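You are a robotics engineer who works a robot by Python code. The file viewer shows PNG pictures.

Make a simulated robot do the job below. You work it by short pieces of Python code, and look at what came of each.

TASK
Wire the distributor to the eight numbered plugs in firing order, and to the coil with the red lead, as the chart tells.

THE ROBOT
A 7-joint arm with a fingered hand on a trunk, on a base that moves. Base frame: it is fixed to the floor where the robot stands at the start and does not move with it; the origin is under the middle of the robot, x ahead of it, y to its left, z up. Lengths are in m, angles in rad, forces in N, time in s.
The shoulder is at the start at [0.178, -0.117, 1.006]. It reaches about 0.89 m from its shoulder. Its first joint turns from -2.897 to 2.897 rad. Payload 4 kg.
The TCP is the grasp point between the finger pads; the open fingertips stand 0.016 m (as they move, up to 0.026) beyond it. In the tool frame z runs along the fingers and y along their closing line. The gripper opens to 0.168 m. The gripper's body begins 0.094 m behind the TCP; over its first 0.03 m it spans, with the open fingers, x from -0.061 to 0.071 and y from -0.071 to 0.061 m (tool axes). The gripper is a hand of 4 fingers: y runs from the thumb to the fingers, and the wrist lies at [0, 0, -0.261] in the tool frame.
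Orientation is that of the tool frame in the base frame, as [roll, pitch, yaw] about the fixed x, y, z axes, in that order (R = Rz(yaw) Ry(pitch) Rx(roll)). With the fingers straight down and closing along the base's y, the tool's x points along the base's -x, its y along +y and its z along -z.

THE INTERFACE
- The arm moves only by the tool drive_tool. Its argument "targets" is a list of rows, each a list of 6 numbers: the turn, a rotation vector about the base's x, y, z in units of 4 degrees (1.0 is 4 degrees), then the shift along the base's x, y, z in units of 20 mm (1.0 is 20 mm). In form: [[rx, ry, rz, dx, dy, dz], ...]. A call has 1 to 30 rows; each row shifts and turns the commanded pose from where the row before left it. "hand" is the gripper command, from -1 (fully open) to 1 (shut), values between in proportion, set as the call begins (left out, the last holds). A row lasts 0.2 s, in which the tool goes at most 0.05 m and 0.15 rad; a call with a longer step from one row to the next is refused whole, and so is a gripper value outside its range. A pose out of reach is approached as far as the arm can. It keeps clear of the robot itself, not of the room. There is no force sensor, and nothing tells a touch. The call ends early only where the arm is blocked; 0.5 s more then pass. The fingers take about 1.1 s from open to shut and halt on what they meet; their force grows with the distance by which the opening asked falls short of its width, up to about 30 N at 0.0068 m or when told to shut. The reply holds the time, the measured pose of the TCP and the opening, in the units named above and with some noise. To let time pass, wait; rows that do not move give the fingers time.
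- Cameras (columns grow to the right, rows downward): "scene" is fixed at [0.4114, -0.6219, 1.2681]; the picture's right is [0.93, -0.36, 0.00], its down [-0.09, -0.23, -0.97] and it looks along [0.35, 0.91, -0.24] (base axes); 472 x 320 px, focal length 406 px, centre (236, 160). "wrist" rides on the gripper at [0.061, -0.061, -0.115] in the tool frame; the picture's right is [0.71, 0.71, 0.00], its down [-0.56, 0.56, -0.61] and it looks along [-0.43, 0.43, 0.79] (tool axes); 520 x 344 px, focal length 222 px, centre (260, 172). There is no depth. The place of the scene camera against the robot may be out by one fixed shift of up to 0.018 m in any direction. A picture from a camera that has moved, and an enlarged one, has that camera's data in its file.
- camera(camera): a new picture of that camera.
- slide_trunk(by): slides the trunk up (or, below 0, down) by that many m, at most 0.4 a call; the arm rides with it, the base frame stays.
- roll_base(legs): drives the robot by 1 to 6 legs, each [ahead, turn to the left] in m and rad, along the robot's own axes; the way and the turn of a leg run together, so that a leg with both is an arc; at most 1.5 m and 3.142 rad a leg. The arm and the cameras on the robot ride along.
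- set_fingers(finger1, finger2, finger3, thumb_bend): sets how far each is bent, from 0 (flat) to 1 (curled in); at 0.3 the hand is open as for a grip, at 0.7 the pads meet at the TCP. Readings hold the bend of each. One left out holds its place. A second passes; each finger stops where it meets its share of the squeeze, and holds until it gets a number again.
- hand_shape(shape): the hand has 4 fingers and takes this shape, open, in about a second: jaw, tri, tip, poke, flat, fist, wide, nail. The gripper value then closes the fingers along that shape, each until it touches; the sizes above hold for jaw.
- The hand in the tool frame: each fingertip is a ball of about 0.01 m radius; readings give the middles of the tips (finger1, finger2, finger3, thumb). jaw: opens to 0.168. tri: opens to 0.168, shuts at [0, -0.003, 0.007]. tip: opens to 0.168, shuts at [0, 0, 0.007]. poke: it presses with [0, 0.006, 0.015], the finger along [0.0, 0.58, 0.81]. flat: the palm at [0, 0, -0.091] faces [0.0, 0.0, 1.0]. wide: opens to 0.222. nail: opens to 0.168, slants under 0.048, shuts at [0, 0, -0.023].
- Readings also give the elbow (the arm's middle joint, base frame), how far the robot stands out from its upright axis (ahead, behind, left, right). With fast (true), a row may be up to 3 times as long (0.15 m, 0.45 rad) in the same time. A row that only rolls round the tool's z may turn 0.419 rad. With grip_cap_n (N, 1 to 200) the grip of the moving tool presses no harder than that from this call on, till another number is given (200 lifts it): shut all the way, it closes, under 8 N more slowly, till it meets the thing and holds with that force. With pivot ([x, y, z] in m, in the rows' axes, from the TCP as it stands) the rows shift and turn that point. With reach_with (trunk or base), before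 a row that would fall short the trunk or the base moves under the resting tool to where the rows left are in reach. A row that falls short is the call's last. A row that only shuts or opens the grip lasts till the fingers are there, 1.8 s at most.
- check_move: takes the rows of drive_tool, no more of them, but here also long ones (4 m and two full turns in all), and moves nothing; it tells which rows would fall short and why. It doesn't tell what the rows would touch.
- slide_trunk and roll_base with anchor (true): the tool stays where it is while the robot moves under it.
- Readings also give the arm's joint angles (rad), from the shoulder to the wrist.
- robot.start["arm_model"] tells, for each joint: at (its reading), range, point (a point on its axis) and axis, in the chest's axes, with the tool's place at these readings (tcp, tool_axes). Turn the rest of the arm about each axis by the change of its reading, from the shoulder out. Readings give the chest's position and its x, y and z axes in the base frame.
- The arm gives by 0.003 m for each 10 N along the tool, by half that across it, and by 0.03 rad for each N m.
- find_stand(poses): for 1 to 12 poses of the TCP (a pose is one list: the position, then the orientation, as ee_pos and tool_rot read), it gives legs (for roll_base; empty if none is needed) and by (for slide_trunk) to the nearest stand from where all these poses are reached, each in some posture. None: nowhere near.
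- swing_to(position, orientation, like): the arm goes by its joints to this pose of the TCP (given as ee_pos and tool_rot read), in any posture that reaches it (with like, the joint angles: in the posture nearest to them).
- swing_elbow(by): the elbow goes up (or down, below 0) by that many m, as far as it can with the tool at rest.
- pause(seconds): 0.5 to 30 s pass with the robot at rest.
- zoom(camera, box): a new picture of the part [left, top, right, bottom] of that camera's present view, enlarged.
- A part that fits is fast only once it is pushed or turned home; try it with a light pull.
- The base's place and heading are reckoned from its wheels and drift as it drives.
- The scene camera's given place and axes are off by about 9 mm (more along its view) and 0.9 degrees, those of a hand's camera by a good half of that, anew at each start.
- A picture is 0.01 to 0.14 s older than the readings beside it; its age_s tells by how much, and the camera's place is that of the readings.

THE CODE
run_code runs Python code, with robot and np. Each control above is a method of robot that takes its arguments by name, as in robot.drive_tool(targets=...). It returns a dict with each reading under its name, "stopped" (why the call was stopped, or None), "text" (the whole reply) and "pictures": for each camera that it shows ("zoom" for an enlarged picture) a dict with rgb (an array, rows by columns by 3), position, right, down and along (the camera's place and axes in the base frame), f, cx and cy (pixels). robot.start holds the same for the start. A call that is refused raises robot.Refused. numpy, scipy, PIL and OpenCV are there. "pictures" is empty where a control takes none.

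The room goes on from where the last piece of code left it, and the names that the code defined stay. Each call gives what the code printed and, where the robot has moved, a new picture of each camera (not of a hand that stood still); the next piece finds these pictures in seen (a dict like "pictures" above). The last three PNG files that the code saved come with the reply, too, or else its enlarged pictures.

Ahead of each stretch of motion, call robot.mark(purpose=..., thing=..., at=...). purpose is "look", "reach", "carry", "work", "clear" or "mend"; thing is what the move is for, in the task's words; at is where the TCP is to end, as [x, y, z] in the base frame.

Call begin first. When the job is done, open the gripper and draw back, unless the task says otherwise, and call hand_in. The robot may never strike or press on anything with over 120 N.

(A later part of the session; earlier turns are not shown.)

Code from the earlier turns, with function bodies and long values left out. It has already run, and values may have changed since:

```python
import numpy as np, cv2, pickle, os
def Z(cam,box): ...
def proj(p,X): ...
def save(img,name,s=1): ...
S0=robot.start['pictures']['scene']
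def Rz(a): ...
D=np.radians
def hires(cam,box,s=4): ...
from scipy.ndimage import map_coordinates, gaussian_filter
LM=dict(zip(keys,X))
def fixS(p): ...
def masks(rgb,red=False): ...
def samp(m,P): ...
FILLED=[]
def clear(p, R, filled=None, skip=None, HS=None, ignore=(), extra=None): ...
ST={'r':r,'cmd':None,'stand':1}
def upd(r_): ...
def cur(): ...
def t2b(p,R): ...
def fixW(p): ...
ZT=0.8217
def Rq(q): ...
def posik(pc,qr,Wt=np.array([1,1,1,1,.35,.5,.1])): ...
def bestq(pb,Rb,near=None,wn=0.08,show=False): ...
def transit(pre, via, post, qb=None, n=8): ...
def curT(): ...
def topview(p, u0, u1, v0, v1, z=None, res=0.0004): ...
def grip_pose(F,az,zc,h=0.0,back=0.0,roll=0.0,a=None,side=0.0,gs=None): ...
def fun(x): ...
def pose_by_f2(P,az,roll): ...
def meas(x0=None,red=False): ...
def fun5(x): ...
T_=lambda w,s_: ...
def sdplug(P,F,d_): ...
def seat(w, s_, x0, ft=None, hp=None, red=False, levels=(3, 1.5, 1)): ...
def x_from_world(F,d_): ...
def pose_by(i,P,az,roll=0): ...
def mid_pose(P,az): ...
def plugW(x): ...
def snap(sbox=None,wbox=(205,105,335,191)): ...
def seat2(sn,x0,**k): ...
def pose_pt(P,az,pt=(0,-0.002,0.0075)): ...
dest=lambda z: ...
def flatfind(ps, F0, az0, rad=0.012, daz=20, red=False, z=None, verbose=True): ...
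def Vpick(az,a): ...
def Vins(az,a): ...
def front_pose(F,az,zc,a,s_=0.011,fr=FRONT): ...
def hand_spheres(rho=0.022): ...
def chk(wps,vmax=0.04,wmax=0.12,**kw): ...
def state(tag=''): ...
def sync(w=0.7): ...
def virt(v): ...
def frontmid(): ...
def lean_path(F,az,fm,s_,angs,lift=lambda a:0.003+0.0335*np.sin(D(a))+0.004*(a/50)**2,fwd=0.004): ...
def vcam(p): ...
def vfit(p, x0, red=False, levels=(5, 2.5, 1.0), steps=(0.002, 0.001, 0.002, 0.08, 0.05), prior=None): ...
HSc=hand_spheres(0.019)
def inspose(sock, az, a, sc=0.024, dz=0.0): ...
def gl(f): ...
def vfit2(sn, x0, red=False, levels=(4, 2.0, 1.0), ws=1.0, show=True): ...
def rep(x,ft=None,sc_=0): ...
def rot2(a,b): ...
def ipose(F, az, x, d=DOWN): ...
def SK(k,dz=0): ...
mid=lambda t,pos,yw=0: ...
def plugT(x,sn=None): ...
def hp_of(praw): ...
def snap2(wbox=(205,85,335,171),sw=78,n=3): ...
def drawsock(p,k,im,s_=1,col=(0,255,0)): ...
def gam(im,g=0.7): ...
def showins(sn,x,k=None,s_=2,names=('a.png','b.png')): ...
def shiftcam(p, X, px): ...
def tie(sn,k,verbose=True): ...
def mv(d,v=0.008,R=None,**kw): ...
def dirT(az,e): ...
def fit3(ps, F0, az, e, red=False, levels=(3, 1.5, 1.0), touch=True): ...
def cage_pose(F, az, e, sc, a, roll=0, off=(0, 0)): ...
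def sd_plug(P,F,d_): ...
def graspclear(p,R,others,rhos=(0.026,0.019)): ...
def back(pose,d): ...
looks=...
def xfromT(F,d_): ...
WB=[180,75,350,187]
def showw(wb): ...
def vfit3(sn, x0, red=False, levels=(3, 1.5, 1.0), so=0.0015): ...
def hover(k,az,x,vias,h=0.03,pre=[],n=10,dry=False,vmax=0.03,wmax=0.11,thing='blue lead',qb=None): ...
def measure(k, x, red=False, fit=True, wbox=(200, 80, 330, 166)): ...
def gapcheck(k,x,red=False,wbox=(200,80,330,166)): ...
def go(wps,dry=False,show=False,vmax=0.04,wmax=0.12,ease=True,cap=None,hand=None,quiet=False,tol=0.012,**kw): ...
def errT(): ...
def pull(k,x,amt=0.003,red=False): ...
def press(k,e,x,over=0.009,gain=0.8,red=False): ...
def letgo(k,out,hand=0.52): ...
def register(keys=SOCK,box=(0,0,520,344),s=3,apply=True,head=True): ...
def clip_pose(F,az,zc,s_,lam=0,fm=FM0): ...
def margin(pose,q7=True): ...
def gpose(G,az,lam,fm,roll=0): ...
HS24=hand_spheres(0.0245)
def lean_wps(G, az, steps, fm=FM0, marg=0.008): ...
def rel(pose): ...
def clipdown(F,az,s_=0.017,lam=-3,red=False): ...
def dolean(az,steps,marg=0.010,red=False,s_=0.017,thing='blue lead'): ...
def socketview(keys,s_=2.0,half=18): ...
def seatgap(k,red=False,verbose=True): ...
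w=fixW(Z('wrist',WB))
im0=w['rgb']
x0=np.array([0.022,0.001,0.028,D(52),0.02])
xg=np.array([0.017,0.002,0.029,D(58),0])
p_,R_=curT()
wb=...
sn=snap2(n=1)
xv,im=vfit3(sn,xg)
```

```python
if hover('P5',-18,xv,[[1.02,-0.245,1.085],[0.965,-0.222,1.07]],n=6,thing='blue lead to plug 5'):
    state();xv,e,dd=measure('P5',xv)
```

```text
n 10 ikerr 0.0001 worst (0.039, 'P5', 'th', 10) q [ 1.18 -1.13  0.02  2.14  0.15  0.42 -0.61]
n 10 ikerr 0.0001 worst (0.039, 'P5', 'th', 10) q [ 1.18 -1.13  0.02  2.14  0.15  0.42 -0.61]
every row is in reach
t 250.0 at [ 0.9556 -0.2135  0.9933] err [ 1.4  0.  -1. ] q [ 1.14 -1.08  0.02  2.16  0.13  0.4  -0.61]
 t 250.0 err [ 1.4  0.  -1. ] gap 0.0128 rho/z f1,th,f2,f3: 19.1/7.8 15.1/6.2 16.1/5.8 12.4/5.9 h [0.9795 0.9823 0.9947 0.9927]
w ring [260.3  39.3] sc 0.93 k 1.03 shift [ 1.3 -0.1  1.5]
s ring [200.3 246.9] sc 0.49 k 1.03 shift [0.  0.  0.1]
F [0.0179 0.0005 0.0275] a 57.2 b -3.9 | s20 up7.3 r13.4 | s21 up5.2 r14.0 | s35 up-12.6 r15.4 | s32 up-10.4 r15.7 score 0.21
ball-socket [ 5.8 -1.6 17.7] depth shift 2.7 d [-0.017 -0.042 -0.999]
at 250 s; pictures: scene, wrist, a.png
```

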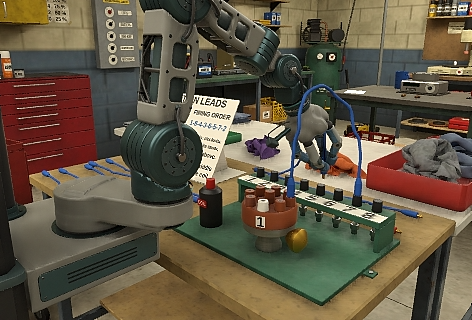

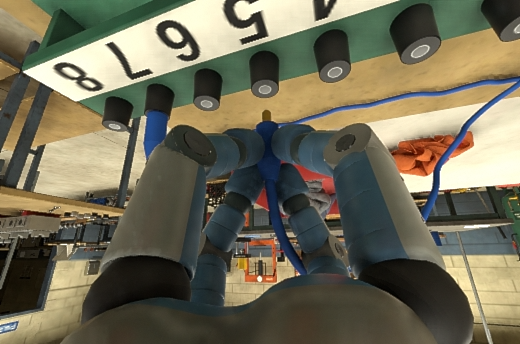

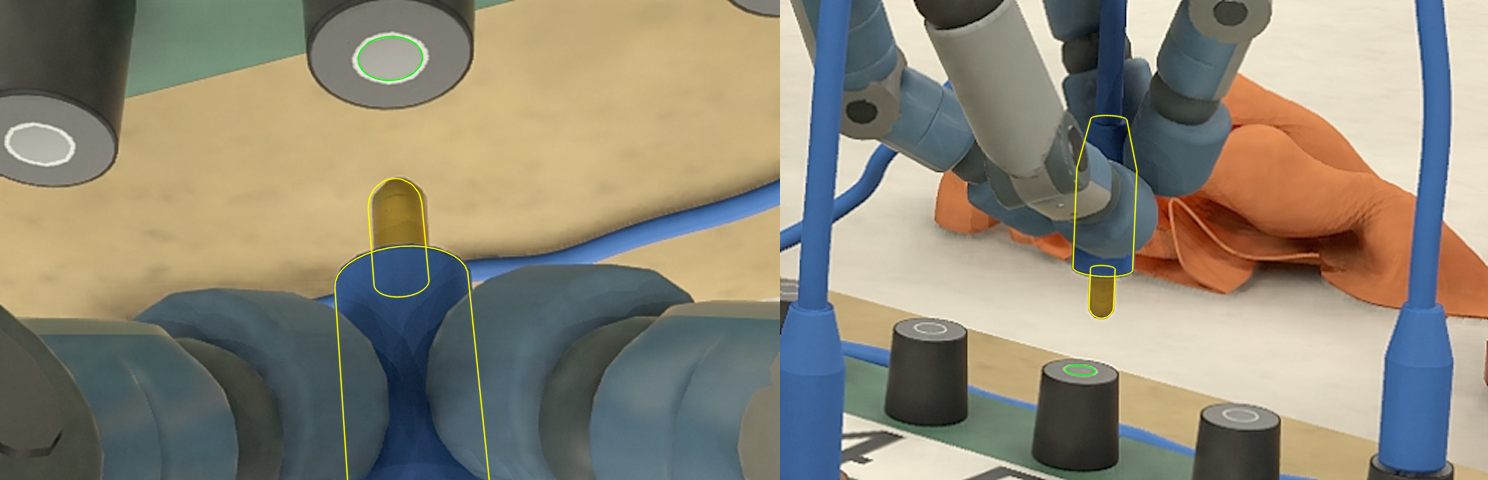

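```python
def insert(k,x,e,over=0.011,red=False,thing='blue lead plug'):
    p_,R_=curT();robot.mark(purpose='work',thing=thing+' into '+k,at=[float(v) for v in t2b(p_-e-[0,0,0.0107],R_)[0]])
    mv([-e[0],-e[1],-(e[2]-0.007)]);x,e,dd=measure(k,x,red=red);im0=cv2.cvtColor(cv2.imread('a.png'),cv2.COLOR_BGR2RGB)
    if np.hypot(e[0],e[1])>0.0025: print('NOT LINED UP');return x,e,False
    im=press(k,e,x,over=over,red=red);save(im,'b.png',1);seatgap(k,red);return x,e,True
xv,e,ok=insert('P5',xv,e)
```

```text
t 251.1 at [ 0.9495 -0.2118  0.9826] err [ 1.   0.1 -1.1] q [ 1.14 -1.09  0.02  2.2   0.13  0.36 -0.6 ]
w ring [260.5 105.2] sc 0.92 k 1.02 shift [-0.1 -0.9  0.2]
s ring [213.  225.2] sc 0.42 k 1.02 shift [ 0. -0.  0.]
F [0.0174 0.0006 0.0286] a 56.9 b -4.2 | s20 up8.4 r13.9 | s22 up6.3 r14.6 | s35 up-11.4 r14.3 | s32 up-9.2 r15.2 score 0.22
ball-socket [0.4 0.2 7.1] depth shift 1.9 d [-0.022 -0.048 -0.999]
t 252.5 at [ 0.9492 -0.2133  0.964 ] err [ 1.1 -1.2  9.1] q [ 1.14 -1.08  0.06  2.24  0.13  0.26 -0.58]
 t 252.5 err [ 1.1 -1.2  9.1] gap 0.0134 rho/z f1,th,f2,f3: 18.4/7.2 15.1/6.2 16.1/5.8 12.4/5.9 h [0.9513 0.9529 0.9656 0.9635]
face-socket if no slip [-0.8 -0.3 -2.2]
P5 gap mm -2.8 level 0.00
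at 253 s; pictures: scene, wrist, a.png, b.png
```

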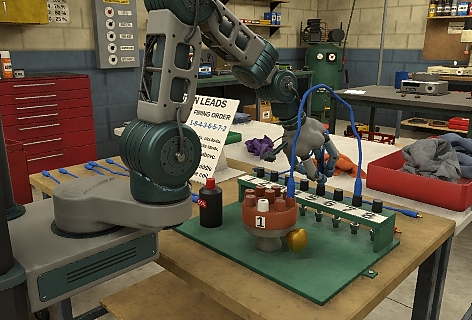

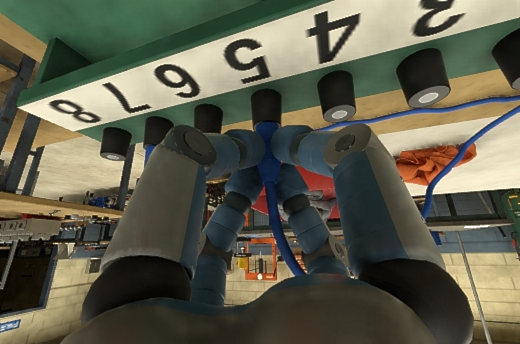

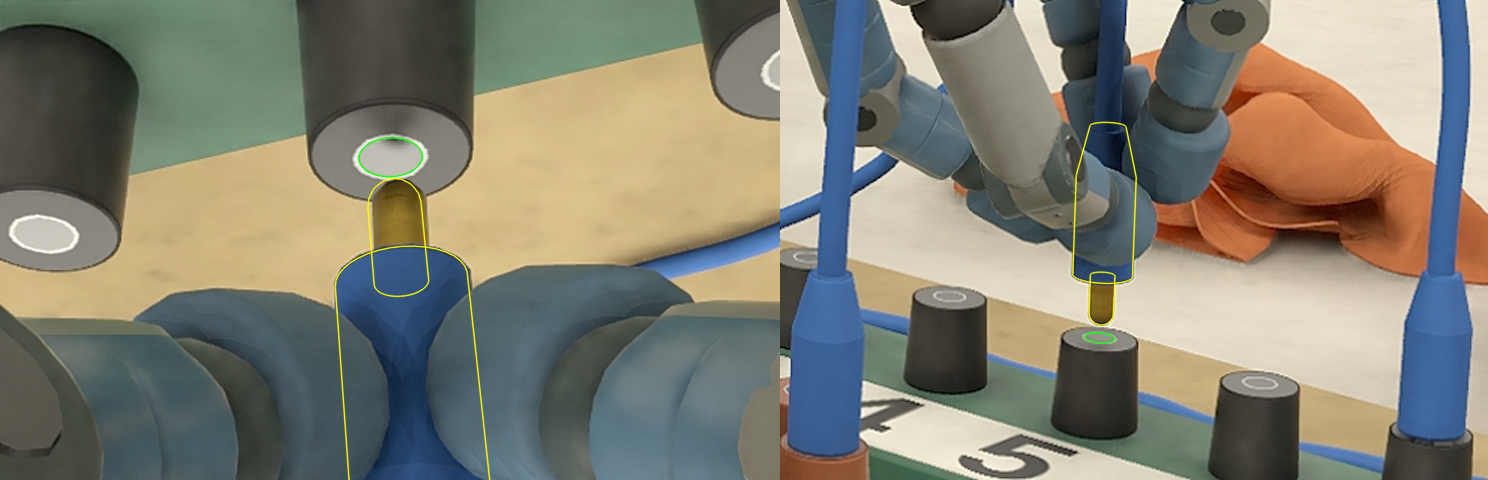

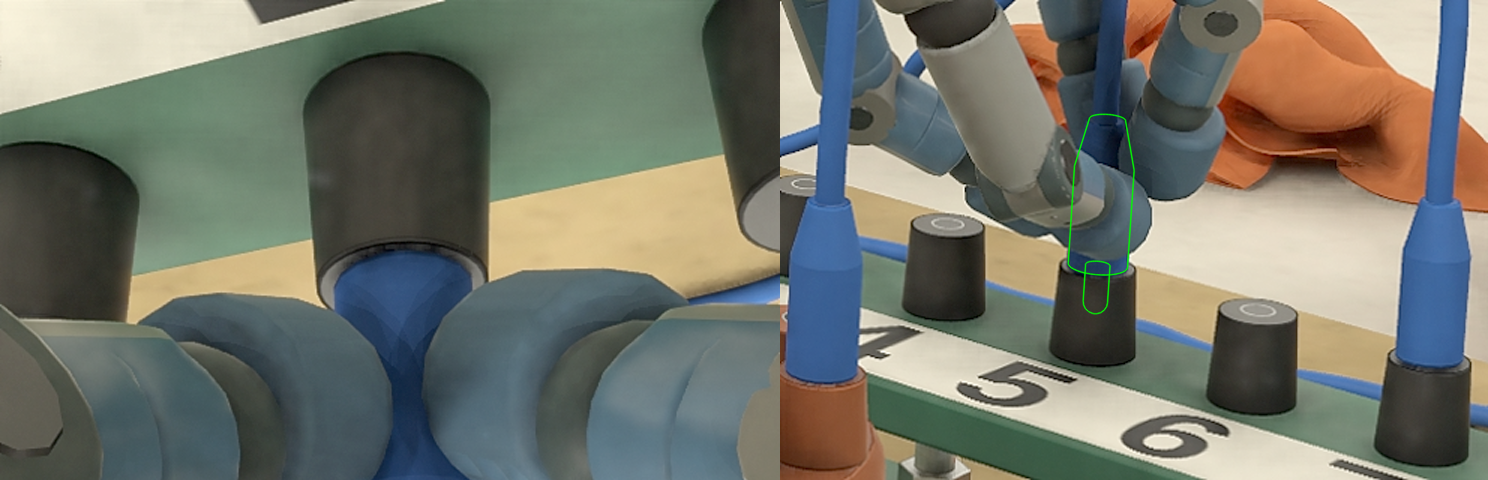

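```python
def seatgap(k,red=False,verbose=True,side=0.0):
    u,v=proj(fixS(S0),LM[k]+[0,0,0.018]);p=fixS(Z('scene',[u-39,v-26,u+39,v+27]))
    b,g=masks(p['rgb'],red);b=gaussian_filter(b,0.8);t=np.linspace(-0.6,0.6,9)+side;tow=p['position']-LM[k];a0=np.arctan2(tow[1],tow[0]);zz_=np.arange(-0.003,0.012,0.0001)
    E=LM[k]+0.0083*np.c_[np.cos(a0+t),np.sin(a0+t),0*t];prof=np.array([samp(b,proj(p,E+[0,0,z])).mean() for z in zz_]);i=np.argmax(prof>0.5*prof.max())
    if verbose: print(k,'gap mm %.1f'%(zz_[i]*1000),'level %.2f'%prof.max())
    return zz_[i] if prof.max()>0.4 else None
g=seatgap('P5')
if g is not None and g<0.0007:
    save(pull('P5',xv,0.003),'a.png',1);seatgap('P5')
save(hires('scene',[180,60,472,250],4)['rgb'],'b.png',1)
```

```text
P5 gap mm -0.5 level 1.00
t 253.6 at [ 0.9496 -0.2118  0.966 ] err [ 1.4  0.3 -1. ] q [ 1.14 -1.08  0.06  2.23  0.13  0.29 -0.59]
 t 253.6 err [ 1.4  0.3 -1. ] gap 0.013 rho/z f1,th,f2,f3: 18.7/7.9 15.1/6.2 16.1/5.8 12.4/5.9 h [0.9526 0.955  0.9673 0.9654]
face-socket if no slip [-1.3  0.1 -0.9]
P5 gap mm -0.3 level 1.00
at 254 s; pictures: scene, wrist, a.png, b.png
```

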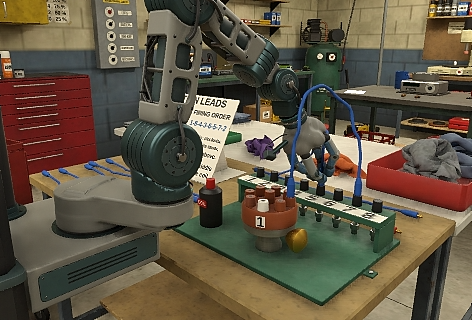

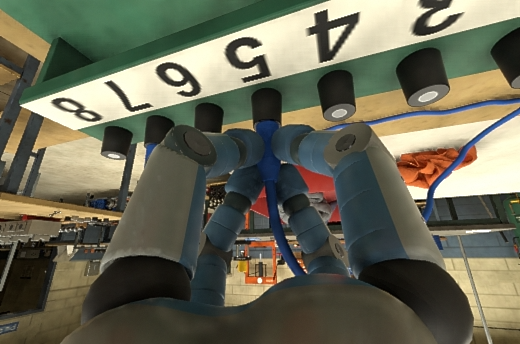

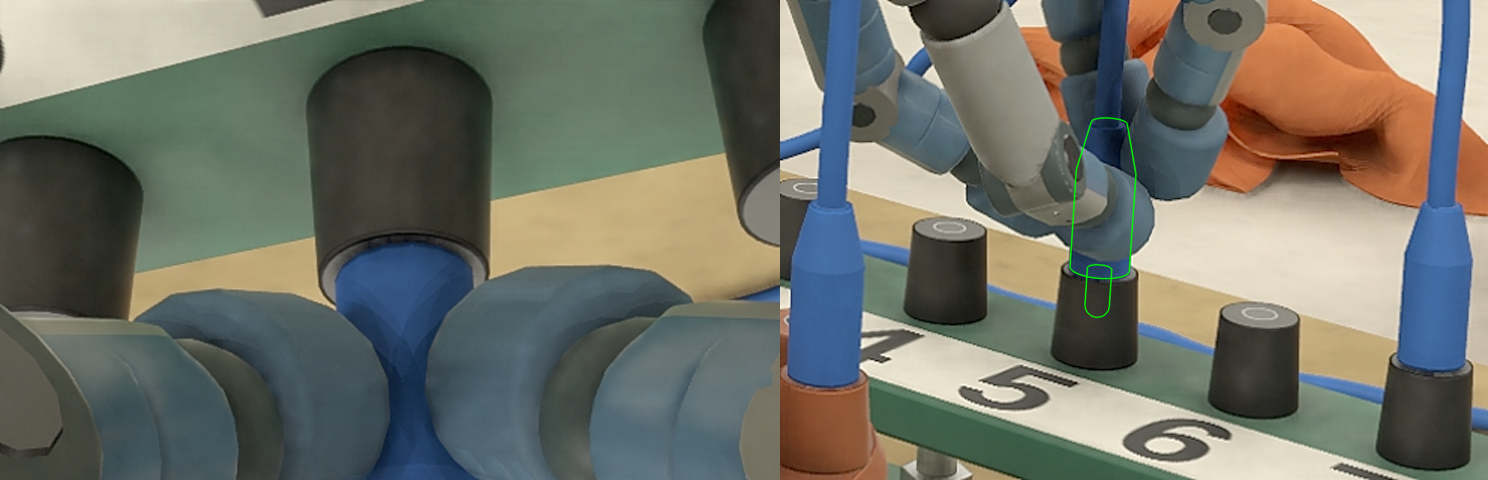

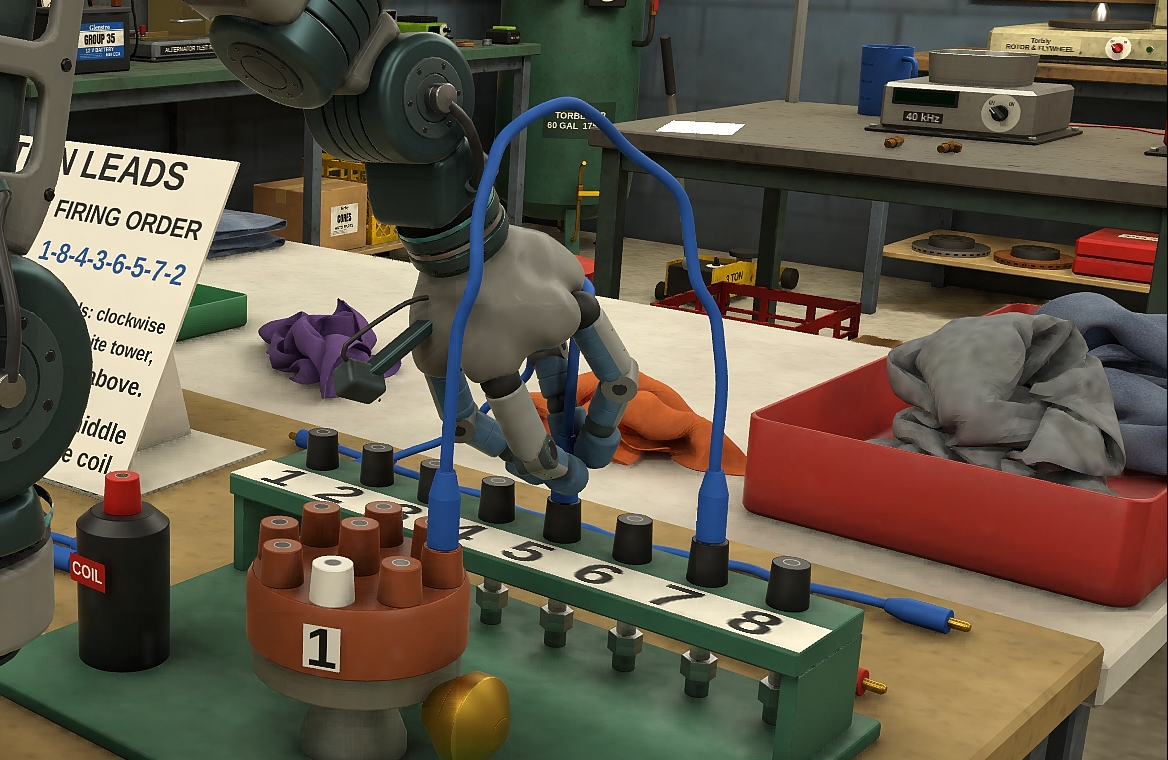

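```python
mv([0,0,0.003],v=0.004);state();g=seatgap('P5')
p_,R_=curT()
Fg=np.array([1.09,0.11,0.83]);look=cage_pose(Fg,D(68),D(-25),0.024,55,15);look=back(look,0.11);print(look[0],look[1][:,2],bestq(*t2b(*look)))
pre=[(p_-0.03*R_[:,2]+[0,0,0.004],R_,0.02),(p_-0.05*R_[:,2]+[-0.02,0.03,0.01],R_,0.03)]
wb=transit(pre,[[0.95,-0.06,1.04]],[look],n=7);go(wb,dry=True,show=True,wmax=0.14);chk(wb,wmax=0.14);showw(wb)
```

```text
t 254.1 at [ 0.9497 -0.2116  0.9662] err [ 1.5  0.5 -3.8] q [ 1.14 -1.08  0.05  2.23  0.13  0.3  -0.59]
 t 254.1 err [ 1.5  0.5 -3.8] gap 0.0132 rho/z f1,th,f2,f3: 18.7/7.9 15.1/6.2 14.5/6.2 12.4/5.9 h [0.9528 0.9552 0.9669 0.9656]
P5 gap mm -0.1 level 1.00
[1.0757 0.0282 0.9394] [ 0.0528  0.5269 -0.8483] [ 0.4    -0.146   0.7935  1.254  -1.0203  0.909   1.9823]
0 [ 1.14 -1.09  0.04  2.24  0.14  0.3  -0.59] 0.0 (0.0162, 'P5', 'f1')
4 [ 1.11 -1.23 -0.25  2.33  0.26  0.51 -0.52] 0.0 (0.0658, 'plugT6', 'th')
8 [ 1.06 -1.12 -0.17  2.15 -0.02  0.65  0.05] 0.0 (0.0847, 'P3', 'th')
12 [ 0.98 -0.98  0.02  1.94 -0.34  0.78  0.68] 0.0 (0.083, 'P2', 'f3')
16 [ 0.83 -0.74  0.34  1.65 -0.67  0.86  1.32] 0.0 (0.0583, 'P1', 'f3')
20 [ 0.56 -0.37  0.76  1.26 -0.98  0.9   1.95] 0.0001 (0.0518, 'P1', 'f3')
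21 [ 0.52 -0.31  0.83  1.19 -1.03  0.91  2.04] 0.0 (0.054, 'P1', 'f3')
n 21 ikerr 0.0001 worst (0.0162, 'P5', 'f1', 0) q [ 0.52 -0.31  0.83  1.19 -1.03  0.91  2.04]
n 21 ikerr 0.0001 worst (0.0162, 'P5', 'f1', 0) q [ 0.52 -0.31  0.83  1.19 -1.03  0.91  2.04]
every row is in reach
[ 0.932 -0.207  0.999] z [ 0.52 -0.16 -0.84] Xaz 161
[ 0.902 -0.174  1.022] z [ 0.52 -0.16 -0.84] Xaz 161
[ 0.919 -0.13   1.035] z [ 0.51 -0.02 -0.86] Xaz 142
[ 0.937 -0.09   1.039] z [ 0.46  0.11 -0.88] Xaz 128
[ 0.953 -0.055  1.04 ] z [ 0.39  0.21 -0.9 ] Xaz 117
[ 0.974 -0.025  1.031] z [ 0.29  0.31 -0.91] Xaz 105
[ 1.003 -0.002  1.01 ] z [ 0.19  0.39 -0.9 ] Xaz 90
[1.038 0.016 0.978] z [ 0.1   0.46 -0.88] Xaz 72
[1.076 0.028 0.939] z [ 0.05  0.53 -0.85] Xaz 54
at 254 s; pictures: scene, wrist, 747_zoom.png
```

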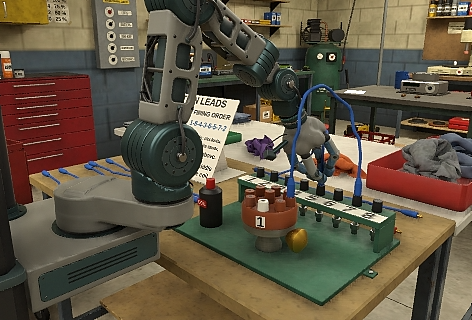

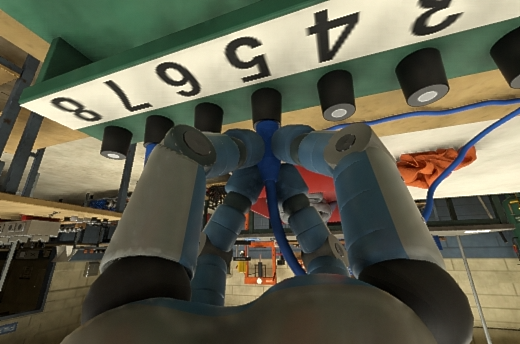

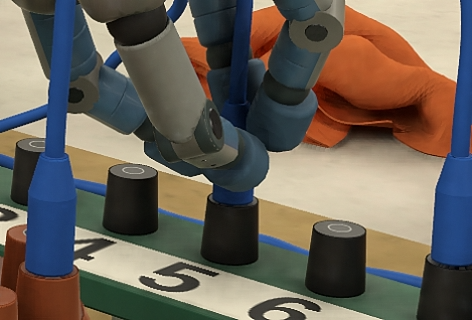

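```python
def pull(k,x,amt=0.006,red=False):
    robot.mark(purpose='work',thing='light pull on the plug',at=[float(v) for v in cur()[0]])
    mv([0,0,errT()[2]+amt],v=0.008,tol=0.025);state();return gapcheck(k,x,red)
def release(k,wb,thing,hand=0.52,wmax=0.14,ncl=2):
    robot.mark(purpose='clear',thing='plug seated in '+k,at=[float(v) for v in wb[ncl-1][0]])
    upd(robot.drive_tool(targets=[[0,0,0,0,0,0]],hand=hand));FILLED.append(k)
    robot.mark(purpose='reach',thing=thing,at=[float(v) for v in wb[-1][0]]);return go(wb,wmax=wmax)
release('P5',wb[:8],'free end of the blue lead');state()
pw=fixW(hires('wrist',[100,0,420,260],4));save(pw['rgb'],'a.png',0.8)
im,tp=topview(pw,0.95,1.25,-0.1,0.3,res=0.0004);save(im,'b.png',1)
```

```text
t 259.3 at [1.0389 0.0158 0.9763] err [ 0.8 -0.  -2.2] q [ 0.68 -0.53  0.58  1.44 -0.85  0.89  1.68]
 t 259.3 err [ 0.8 -0.  -2.2] gap 0.0395 rho/z f1,th,f2,f3: 30.5/7.4 28.9/7.1 29.8/6.8 29.8/7.7 h [0.9791 0.9806 0.9592 0.9604]
at 259 s; pictures: scene, wrist, a.png, b.png
```

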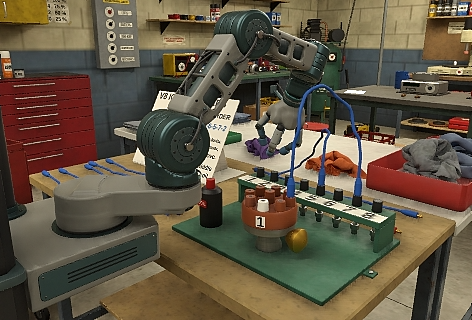

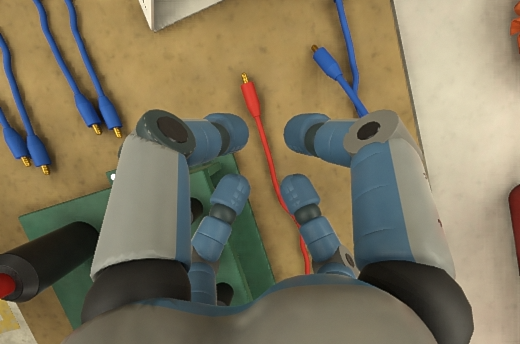

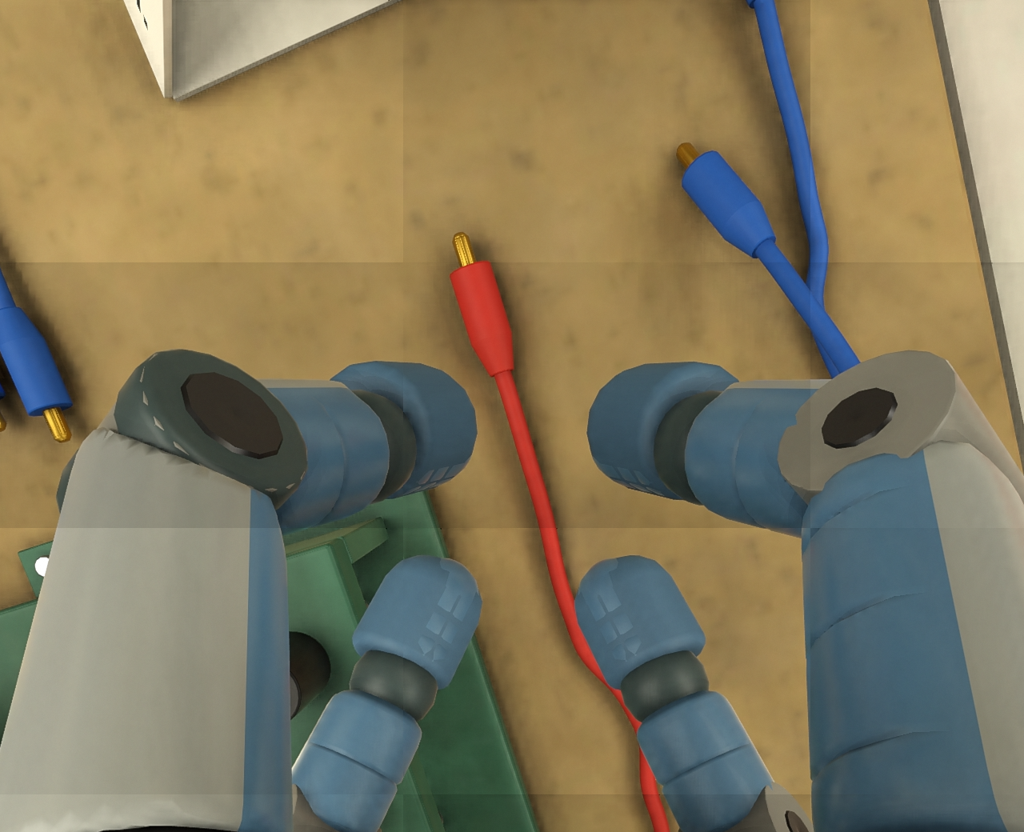

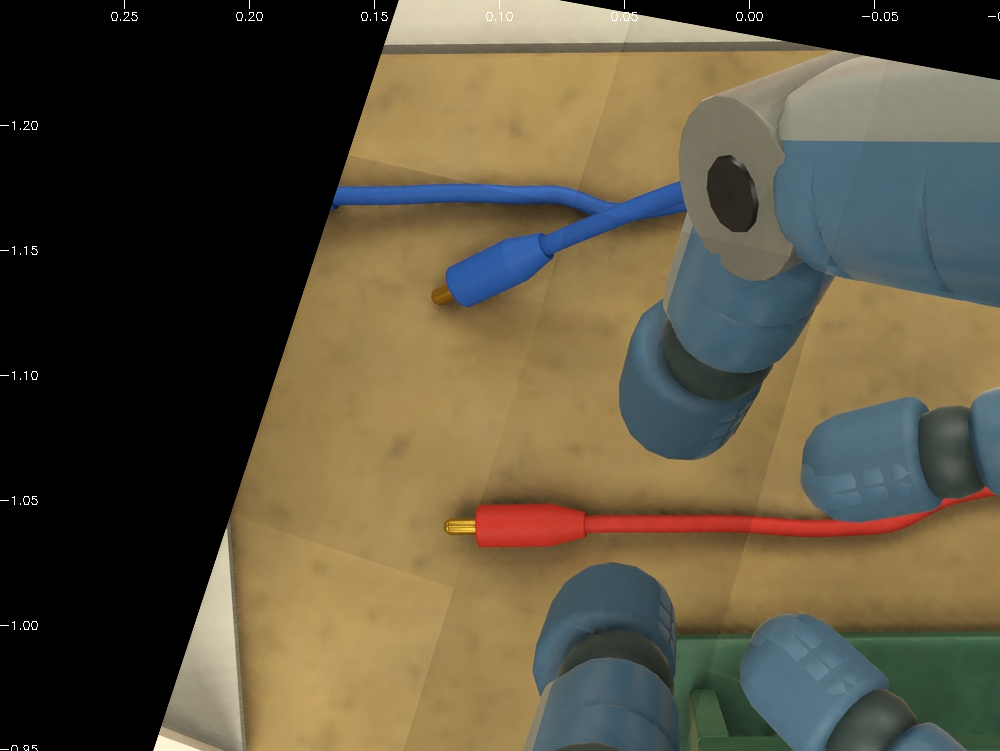

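```python
pw,ps=looks(np.array([1.135,0.10,0.838]),wz=100)
best=None
for e0 in (-20,-32,-44):
    Ff,azf,ef,im=fit3([pw],[1.134,0.115,0.8305],D(100),D(e0))
save(im,'a.png',2)
for a in (55,62):
    for roll in (-15,-30):
        gp=cage_pose(Ff,azf,ef,0.024,a,roll);m=margin(gp);print(a,roll,np.round(gp[1][:,2],2),graspclear(*gp,{}),None if m is None else (round(m[0],2),np.round(m[1],2)),clear(*gp,HS=HS24,ignore=('table',)))
```

```text
F [1.1345 0.115  0.8302] az 105.0 e -25.9 score 0.48
F [1.1345 0.115  0.8302] az 104.9 e -26.0 score 0.48
F [1.1345 0.115  0.8302] az 105.0 e -25.9 score 0.48
55 -15 [ 0.02  0.52 -0.86] (np.float64(-0.0035949209751328093), 'table', np.str_('f3')) None (0.0873, 'chart', 'cam')
55 -30 [ 0.14  0.58 -0.8 ] (np.float64(-0.006331634726659541), 'table', np.str_('f3')) (np.float64(0.6), array([ 0.4 , -0.28,  1.12,  1.02, -0.87,  0.69,  0.72])) (0.0817, 'board', 'th')
62 -15 [-0.04  0.61 -0.79] (np.float64(-0.0054508297276814055), 'table', np.str_('f3')) None (0.0897, 'chart', 'f1')
62 -30 [ 0.07  0.66 -0.75] (np.float64(-0.008896537256233294), 'table', np.str_('f3')) None (0.0819, 'board', 'th')
at 259 s; pictures: a.png
```

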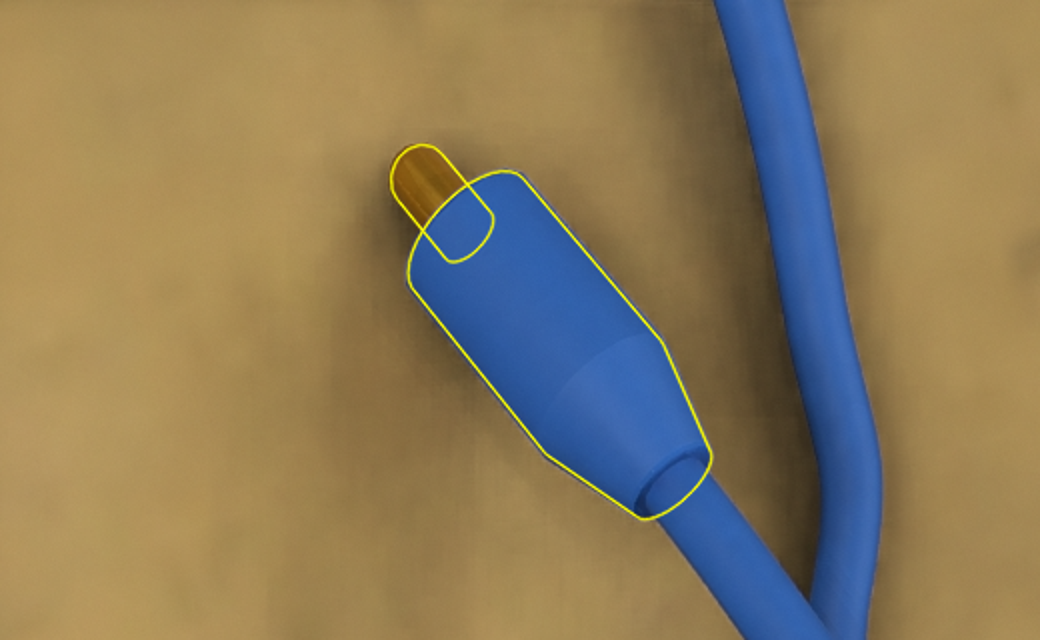

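```python
def cage2(F,az,e,sc,a,roll,dyaw=0,minc=0.0005,rho=0.025):
    p,R=cage_pose(F,az,e,sc,a,roll);c_=p+R@[0,0,0.007];R=Rz(D(dyaw))@R;p=c_-R@[0,0,0.007]
    C_,r_,tag=hand_spheres(rho);low=((C_@R.T+p)[:,2]-r_).min()-ZT;up=max(0,minc-low);return (p+[0,0,up],R),up
for a in (45,52):
    for roll in (-10,-20,-28):
        for dy in (0,-15):
            gp,up=cage2(Ff,azf,ef,0.026,a,roll,dy);m=margin(gp);print(a,roll,dy,'up %.1f'%(up*1000),np.round(gp[1][:,2],2),None if m is None else (round(m[0],2),np.round(m[1],2)))
```

```text
45 -10 0 up 0.0 [ 0.03  0.35 -0.94] (np.float64(0.73), array([-0.  ,  0.12,  1.11,  0.9 , -0.74,  1.02,  0.97]))
45 -10 -15 up 0.0 [ 0.12  0.33 -0.94] (np.float64(0.95), array([ 0.4 , -0.45,  1.02,  1.06, -0.51,  0.85,  1.16]))
45 -20 0 up 1.0 [ 0.14  0.4  -0.91] (np.float64(0.88), array([ 0.4 , -0.4 ,  1.  ,  1.11, -0.58,  0.77,  0.79]))
45 -20 -15 up 1.0 [ 0.24  0.35 -0.91] (np.float64(1.06), array([ 0.4 , -0.46,  0.88,  1.34, -0.41,  0.6 ,  0.93]))
45 -28 0 up 2.4 [ 0.23  0.44 -0.87] (np.float64(0.91), array([ 0.4 , -0.38,  0.92,  1.3 , -0.55,  0.59,  0.61]))
45 -28 -15 up 2.4 [ 0.33  0.36 -0.87] (np.float64(1.08), array([ 0.8 , -0.96,  0.98,  1.18, -0.36,  0.53,  0.92]))
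52 -10 0 up 0.8 [-0.01  0.46 -0.89] None
52 -10 -15 up 0.8 [ 0.11  0.44 -0.89] (np.float64(0.74), array([ 0.4 , -0.36,  1.09,  0.98, -0.72,  0.83,  1.25]))
52 -20 0 up 2.9 [ 0.09  0.49 -0.86] (np.float64(0.58), array([ 0.4 , -0.32,  1.18,  0.83, -0.88,  0.87,  0.99]))
52 -20 -15 up 2.9 [ 0.21  0.46 -0.86] (np.float64(0.87), array([ 0.4 , -0.37,  0.95,  1.26, -0.6 ,  0.61,  0.96]))
52 -28 0 up 4.2 [ 0.16  0.53 -0.83] (np.float64(0.69), array([ 0.4 , -0.31,  1.05,  1.1 , -0.78,  0.69,  0.72]))
52 -28 -15 up 4.2 [ 0.29  0.47 -0.83] (np.float64(0.92), array([ 0.8 , -0.88,  1.05,  1.09, -0.55,  0.55,  0.95]))
at 259 s; pictures: none, as the robot has not moved
```

```python
def cage_approach(F,az,e,prm,thing,vias=[],red=False,n=3,pre=[]):
    gp,up=cage2(F,az,e,*prm);wb=transit(pre,vias,[back(gp,0.07),back(gp,0.04)+(0.02,)],n=n);go(wb+[t2b(*gp)],dry=True)
    if not chk(wb+[t2b(*gp)]): return None
    robot.mark(purpose='reach',thing=thing,at=[float(v) for v in t2b(*gp)[0]]);go(wb,hand=0.62,cap=14,wmax=0.14);state()
    pw,ps=looks(F-0.012*dirT(az,e));F,az,e,im=fit3([pw],F,az,e,red=red);save(im,'a.png',1.5);return F,az,e
def cage_close(F,az,e,prm,red=False):
    gp,up=cage2(F,az,e,*prm);off=cur()[0]-ST['cmd'][0];off[2]=np.clip(off[2],-0.001,0.001);A,B=t2b(*back(gp,0.015)),t2b(*gp)
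    go([(A[0]-off,A[1],0.015),(B[0]-off,B[1],0.008)]);state();im0=Z('wrist',WB)['rgb']
    upd(robot.drive_tool(targets=[[0,0,0,0,0,0]],hand=1,grip_cap_n=7));state()
    w=fixW(Z('wrist',WB));x,im=vfit(w,np.array([0.017,0,0.027,D(54),0]),red=red,prior=cageprior);save(np.hstack([im0,im]),'b.png',1.5);return x
def cageprior(x): return 0.003*(((x[0]-0.001)*np.sin(x[3])-(x[2]-0.007)*np.cos(x[3]))/0.002)**2
prm=(0.026,48,-12,-8)
o=cage_approach(Ff,azf,ef,prm,'free end of the blue lead',vias=[[1.10,0.05,0.95]])
```

```text
n 9 ikerr 0.0002 worst (0.0017, 'table', 'f3', 9) q [ 0.45 -0.46  1.13  0.88 -0.7   0.91  1.15]
n 9 ikerr 0.0002 worst (0.0017, 'table', 'f3', 9) q [ 0.45 -0.46  1.13  0.88 -0.7   0.91  1.15]
every row is in reach
t 261.2 at [1.138  0.0744 0.8851] err [1.7 0.6 0.5] q [ 0.44 -0.4   1.07  0.86 -0.8   0.98  1.23]
 t 261.2 err [1.7 0.6 0.5] gap 0.0321 rho/z f1,th,f2,f3: 25.0/6.1 25.4/6.7 24.5/5.9 25.3/6.5 h [0.8893 0.8817 0.8768 0.8692]
F [1.1329 0.1152 0.8293] az 105.5 e -25.2 score 0.44
at 261 s; pictures: scene, wrist, a.png
```

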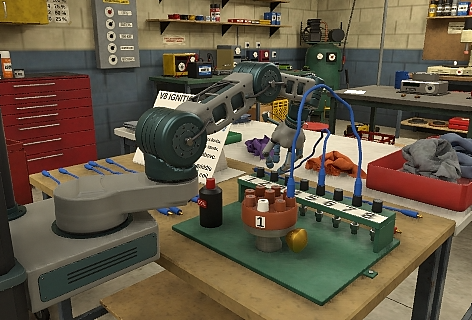

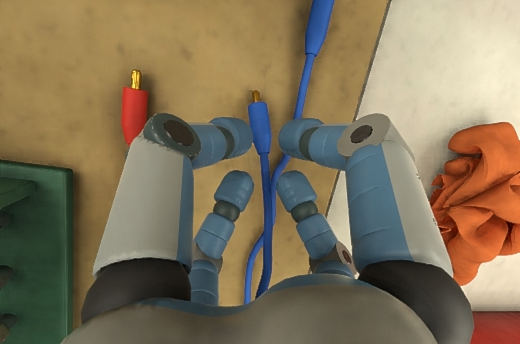

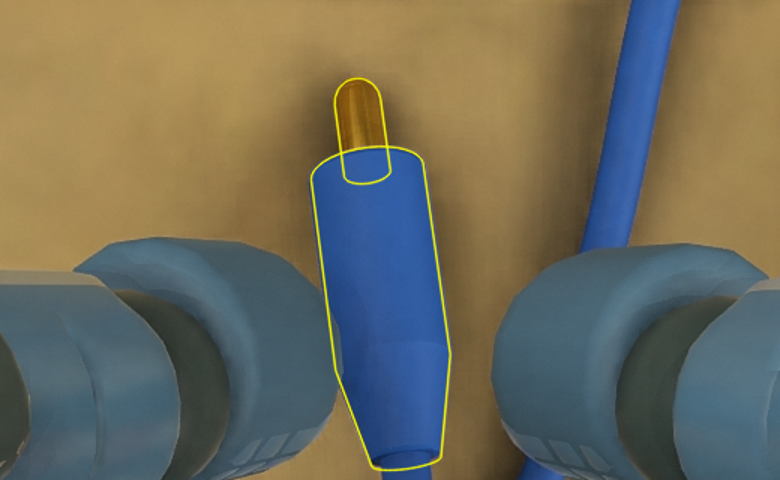

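```python
Ff,azf,ef=o;xv=cage_close(Ff,azf,ef,prm)
xg=np.array([0.017,0.0,0.027,D(56),0])
for az in range(-135,46,15):
    ps_=ipose(SK('T5',0.03),az,xg);m=margin(ps_);print(az,clear(*ipose(SK('T5'),az,xg),HS=hand_spheres(0.016),ignore=('T5',)),None if m is None else (round(m[0],2),np.round(m[1],2)))
```

```text
t 262.5 at [1.139 0.089 0.848] err [ 2.2 -0.1  0.2] q [ 0.44 -0.44  1.13  0.87 -0.73  0.91  1.16]
 t 262.5 err [ 2.2 -0.1  0.2] gap 0.0321 rho/z f1,th,f2,f3: 25.0/6.1 25.4/6.7 24.5/5.9 25.3/6.5 h [0.8525 0.8448 0.8395 0.832 ]
 t 263.6 err [2.1 0.  0.2] gap 0.0146 rho/z f1,th,f2,f3: 15.7/7.3 16.4/5.5 18.2/7.1 17.6/6.7 h [0.8476 0.8453 0.8394 0.835 ]
F [ 0.0194 -0.0019  0.0251] a 46.6 b -2.8 | s19 up6.0 r13.7 | s19 up8.0 r13.1 | s36 up-10.7 r17.3 | s34 up-10.0 r16.3 score 0.31
-135 (0.0077, 'plugT6', 'f2') (np.float64(0.27), array([-0.  ,  0.2 ,  0.18,  1.96,  1.2 ,  1.05,  0.32]))
-120 (0.0043, 'plugT6', 'f3') (np.float64(0.46), array([-0.4 ,  0.76,  0.15,  1.97,  1.  ,  0.86,  0.11]))
-105 (0.0009, 'plugT6', 'f3') (np.float64(0.65), array([-0.8 ,  1.3 ,  0.2 ,  1.88,  0.82,  0.73, -0.1 ]))
-90 (-0.0021, 'plugT6', 'f3') (np.float64(0.58), array([-1.2 ,  1.78,  0.29,  1.74,  0.64,  0.66, -0.3 ]))
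-75 (-0.0049, 'plugT6', 'f3') (np.float64(0.46), array([-1.2 ,  1.9 ,  0.17,  1.88,  0.39,  0.55, -0.46]))
-60 (-0.0057, 'plugT6', 'f3') (np.float64(0.36), array([-0.8 ,  1.74, -0.12,  2.21,  0.07,  0.46, -0.72]))
-45 (-0.0014, 'plugT6', 'f3') (np.float64(0.38), array([-0.8 ,  1.96, -0.1 ,  2.19, -0.23,  0.48, -0.99]))
-30 (-0.0012, 'plugT6', 'th') (np.float64(0.22), array([-0.8 ,  2.14, -0.01,  2.11, -0.49,  0.55, -1.22]))
-15 (-0.0084, 'plugT6', 'th') (np.float64(0.34), array([-0.4 ,  1.98, -0.09,  2.22, -0.77,  0.68, -1.5 ]))
0 (-0.0137, 'plugT6', 'th') (np.float64(0.33), array([-0.4 ,  2.03,  0.07,  2.06, -0.93,  0.8 , -1.65]))
15 (-0.0117, 'plugT6', 'th') (np.float64(0.4), array([-0.  ,  1.68, -0.  ,  2.16, -1.06,  0.93, -1.83]))
30 (-0.005, 'plugT6', 'th') (np.float64(0.34), array([ 1.6 , -0.85, -0.1 ,  2.23, -0.74,  0.66, -1.48]))
45 (0.0038, 'plugT6', 'th') (np.float64(0.5), array([ 1.6 , -0.8 ,  0.06,  2.06, -0.91,  0.79, -1.63]))
at 264 s; pictures: scene, wrist, b.png
```

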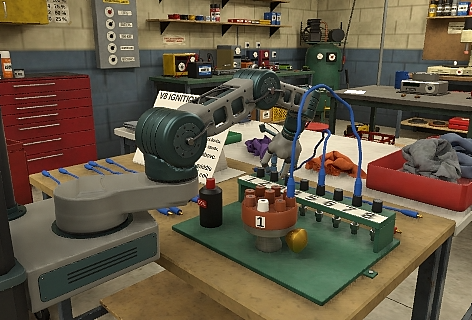

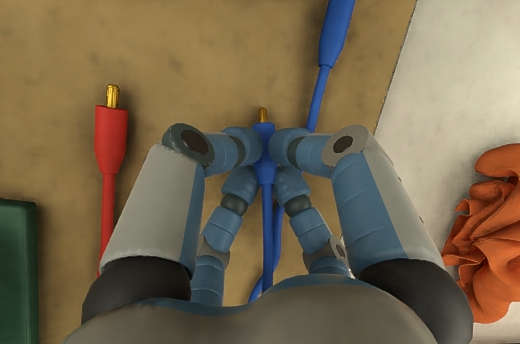

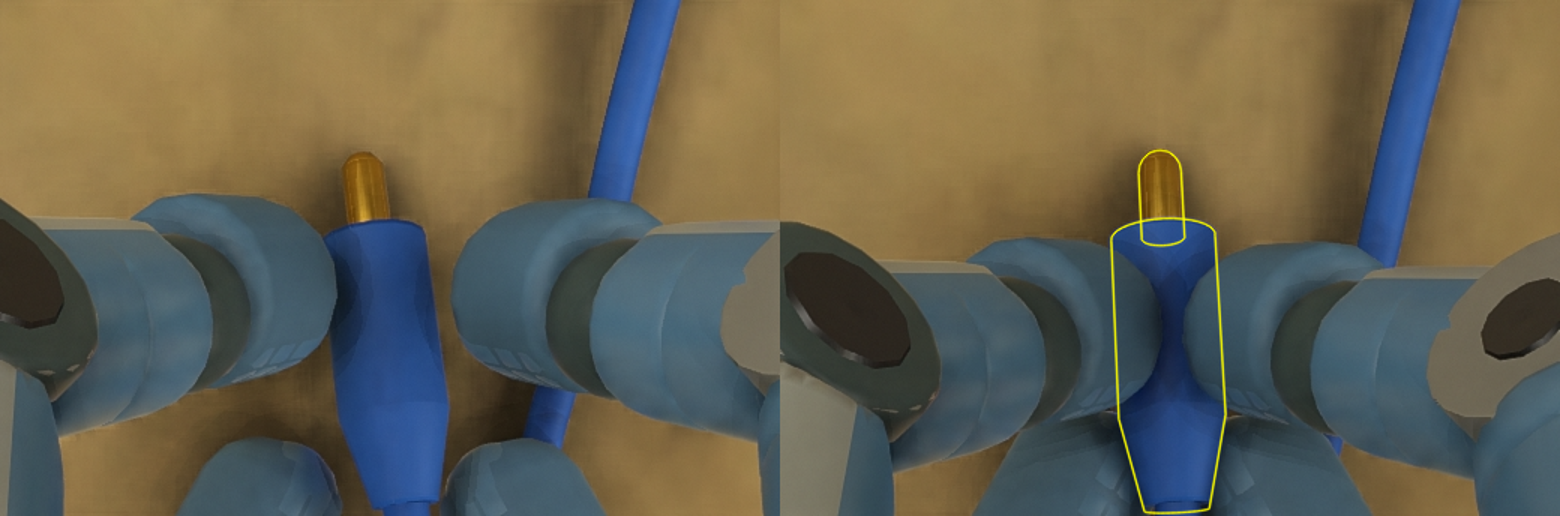

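```python
def hover(k,az,x,vias,h=0.03,pre=[],n=10,dry=False,vmax=0.03,wmax=0.11,thing='blue lead',qb=None,off=(0,0),offtop=None,cap=14,hand=None):
    o_=np.r_[off,0];ot=o_ if offtop is None else np.r_[offtop,0]
    tgt=ipose(SK(k,h)+o_,az,x);top=ipose(SK(k,h+0.025)+ot,az,x)
    wb=transit(pre,vias,[top,tgt+(0.015,)],n=n,qb=qb);go(wb,dry=True,show=dry,vmax=vmax,wmax=wmax);ok=chk(wb,vmax=vmax,wmax=wmax)
    if dry: showw(wb);return
    if ok:
        robot.mark(purpose='carry',thing=thing,at=[float(v) for v in t2b(*tgt)[0]]);return go(wb,vmax=vmax,wmax=wmax,cap=cap,hand=hand)
p_,R_=curT()
args=dict(k='T5',az=-122,x=xg,vias=[[1.10,0.07,0.97],[0.98,0.0,1.04],[0.86,-0.11,1.06]],h=0.036,pre=[(p_+[0,0,0.03],R_,0.015)],off=(-0.002,0.011),offtop=(0.003,0.03),n=10,thing='blue lead to its distributor tower')
hover(**args,dry=True)
```

```text
0 [ 0.46 -0.46  1.12  0.89 -0.72  0.9   1.16] 0.0001 (0.0012, 'table', 'f3')
4 [ 0.5  -0.54  0.93  0.95 -0.68  1.03  1.21] 0.0 (0.0572, 'chart', 'cam')
8 [ 0.73 -0.98  0.59  1.18 -0.15  1.22  1.02] 0.0 (0.0734, 'chart', 'cam')
12 [ 0.8  -1.24  0.29  1.49  0.51  1.28  0.79] 0.0 (0.0926, 'P1', 'th')
16 [ 0.74 -1.29  0.09  1.76  1.14  1.27  0.59] 0.0 (0.1179, 'P2', 'f1')
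20 [ 0.47 -0.75  0.06  1.99  1.46  1.19  0.26] 0.0002 (0.0515, 'plugT6', 'f2')
23 [ 0.55 -0.77  0.07  2.08  1.27  1.15  0.43] 0.0 (0.0195, 'plugT6', 'f3')
n 23 ikerr 0.0002 worst (0.0012, 'table', 'f3', 0) q [ 0.55 -0.77  0.07  2.08  1.27  1.15  0.43]
n 23 ikerr 0.0002 worst (0.0012, 'table', 'f3', 0) q [ 0.55 -0.77  0.07  2.08  1.27  1.15  0.43]
every row is in reach
[1.137 0.089 0.878] z [ 0.09  0.41 -0.91] Xaz 107
[1.121 0.081 0.931] z [ 0.11  0.31 -0.95] Xaz 106
[1.098 0.069 0.972] z [ 0.13  0.2  -0.97] Xaz 104
[1.063 0.051 1.002] z [ 0.13  0.1  -0.99] Xaz 101
[1.019 0.026 1.026] z [ 0.12  0.   -0.99] Xaz 96
[ 0.977 -0.002  1.041] z [ 0.11 -0.08 -0.99] Xaz 89
[ 0.937 -0.034  1.05 ] z [ 0.09 -0.17 -0.98] Xaz 81
[ 0.897 -0.069  1.057] z [ 0.05 -0.26 -0.96] Xaz 73
[ 0.862 -0.108  1.06 ] z [-0.02 -0.35 -0.94] Xaz 66
[ 0.832 -0.15   1.058] z [-0.14 -0.43 -0.89] Xaz 61
[ 0.805 -0.195  1.052] z [-0.3  -0.47 -0.83] Xaz 58
[ 0.8   -0.214  1.027] z [-0.3  -0.47 -0.83] Xaz 58
at 264 s; pictures: scene, wrist
```

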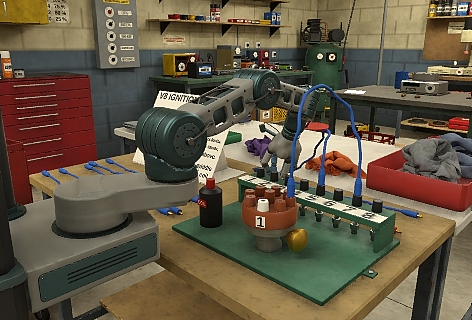

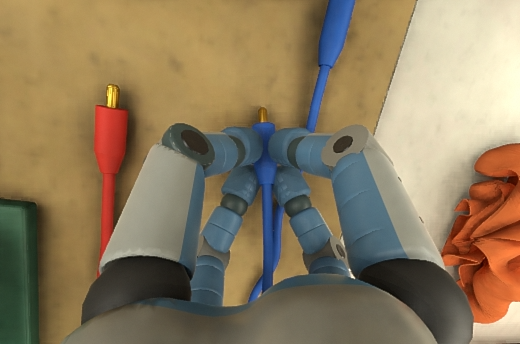

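```python
args.update(az=-117,vias=[[1.10,0.07,0.97],[0.98,0.0,1.035],[0.86,-0.11,1.05]])
if hover(**args):
    state();xv,e,dd=measure('T5',xg,wbox=(190,55,340,154))
    save(hires('scene',[180,60,472,250],4)['rgb'],'b.png',1)
```

```text
n 23 ikerr 0.0002 worst (0.0012, 'table', 'f3', 0) q [ 0.7  -1.02  0.09  2.06  1.28  1.15  0.43]
n 23 ikerr 0.0002 worst (0.0012, 'table', 'f3', 0) q [ 0.7  -1.02  0.09  2.06  1.28  1.15  0.43]
every row is in reach
t 268.9 at [ 0.8015 -0.2135  1.0266] err [ 1.4  0.2 -0.8] q [ 0.7  -1.01  0.09  2.06  1.24  1.14  0.45]
 t 268.9 err [ 1.4  0.2 -0.8] gap 0.015 rho/z f1,th,f2,f3: 15.8/5.5 14.7/4.9 16.1/5.6 15.5/6.2 h [1.0155 1.0167 1.0284 1.0275]
w ring [278.4 143.2] sc 0.96 k 1.02 shift [-0.3  0.   0.1]
s ring [229.2 261.9] sc 0.18 k 1.02 shift [0. 0. 0.]
F [ 0.0157 -0.0014  0.0279] a 57.4 b -2.3 | s21 up8.7 r14.2 | s22 up7.9 r12.6 | s34 up-10.9 r15.8 | s32 up-10.7 r15.3 score 0.22
ball-socket [-2.2  8.  23.4] depth shift 1.7 d [-0.044 -0.002 -0.999]
at 269 s; pictures: scene, wrist, a.png, b.png
```

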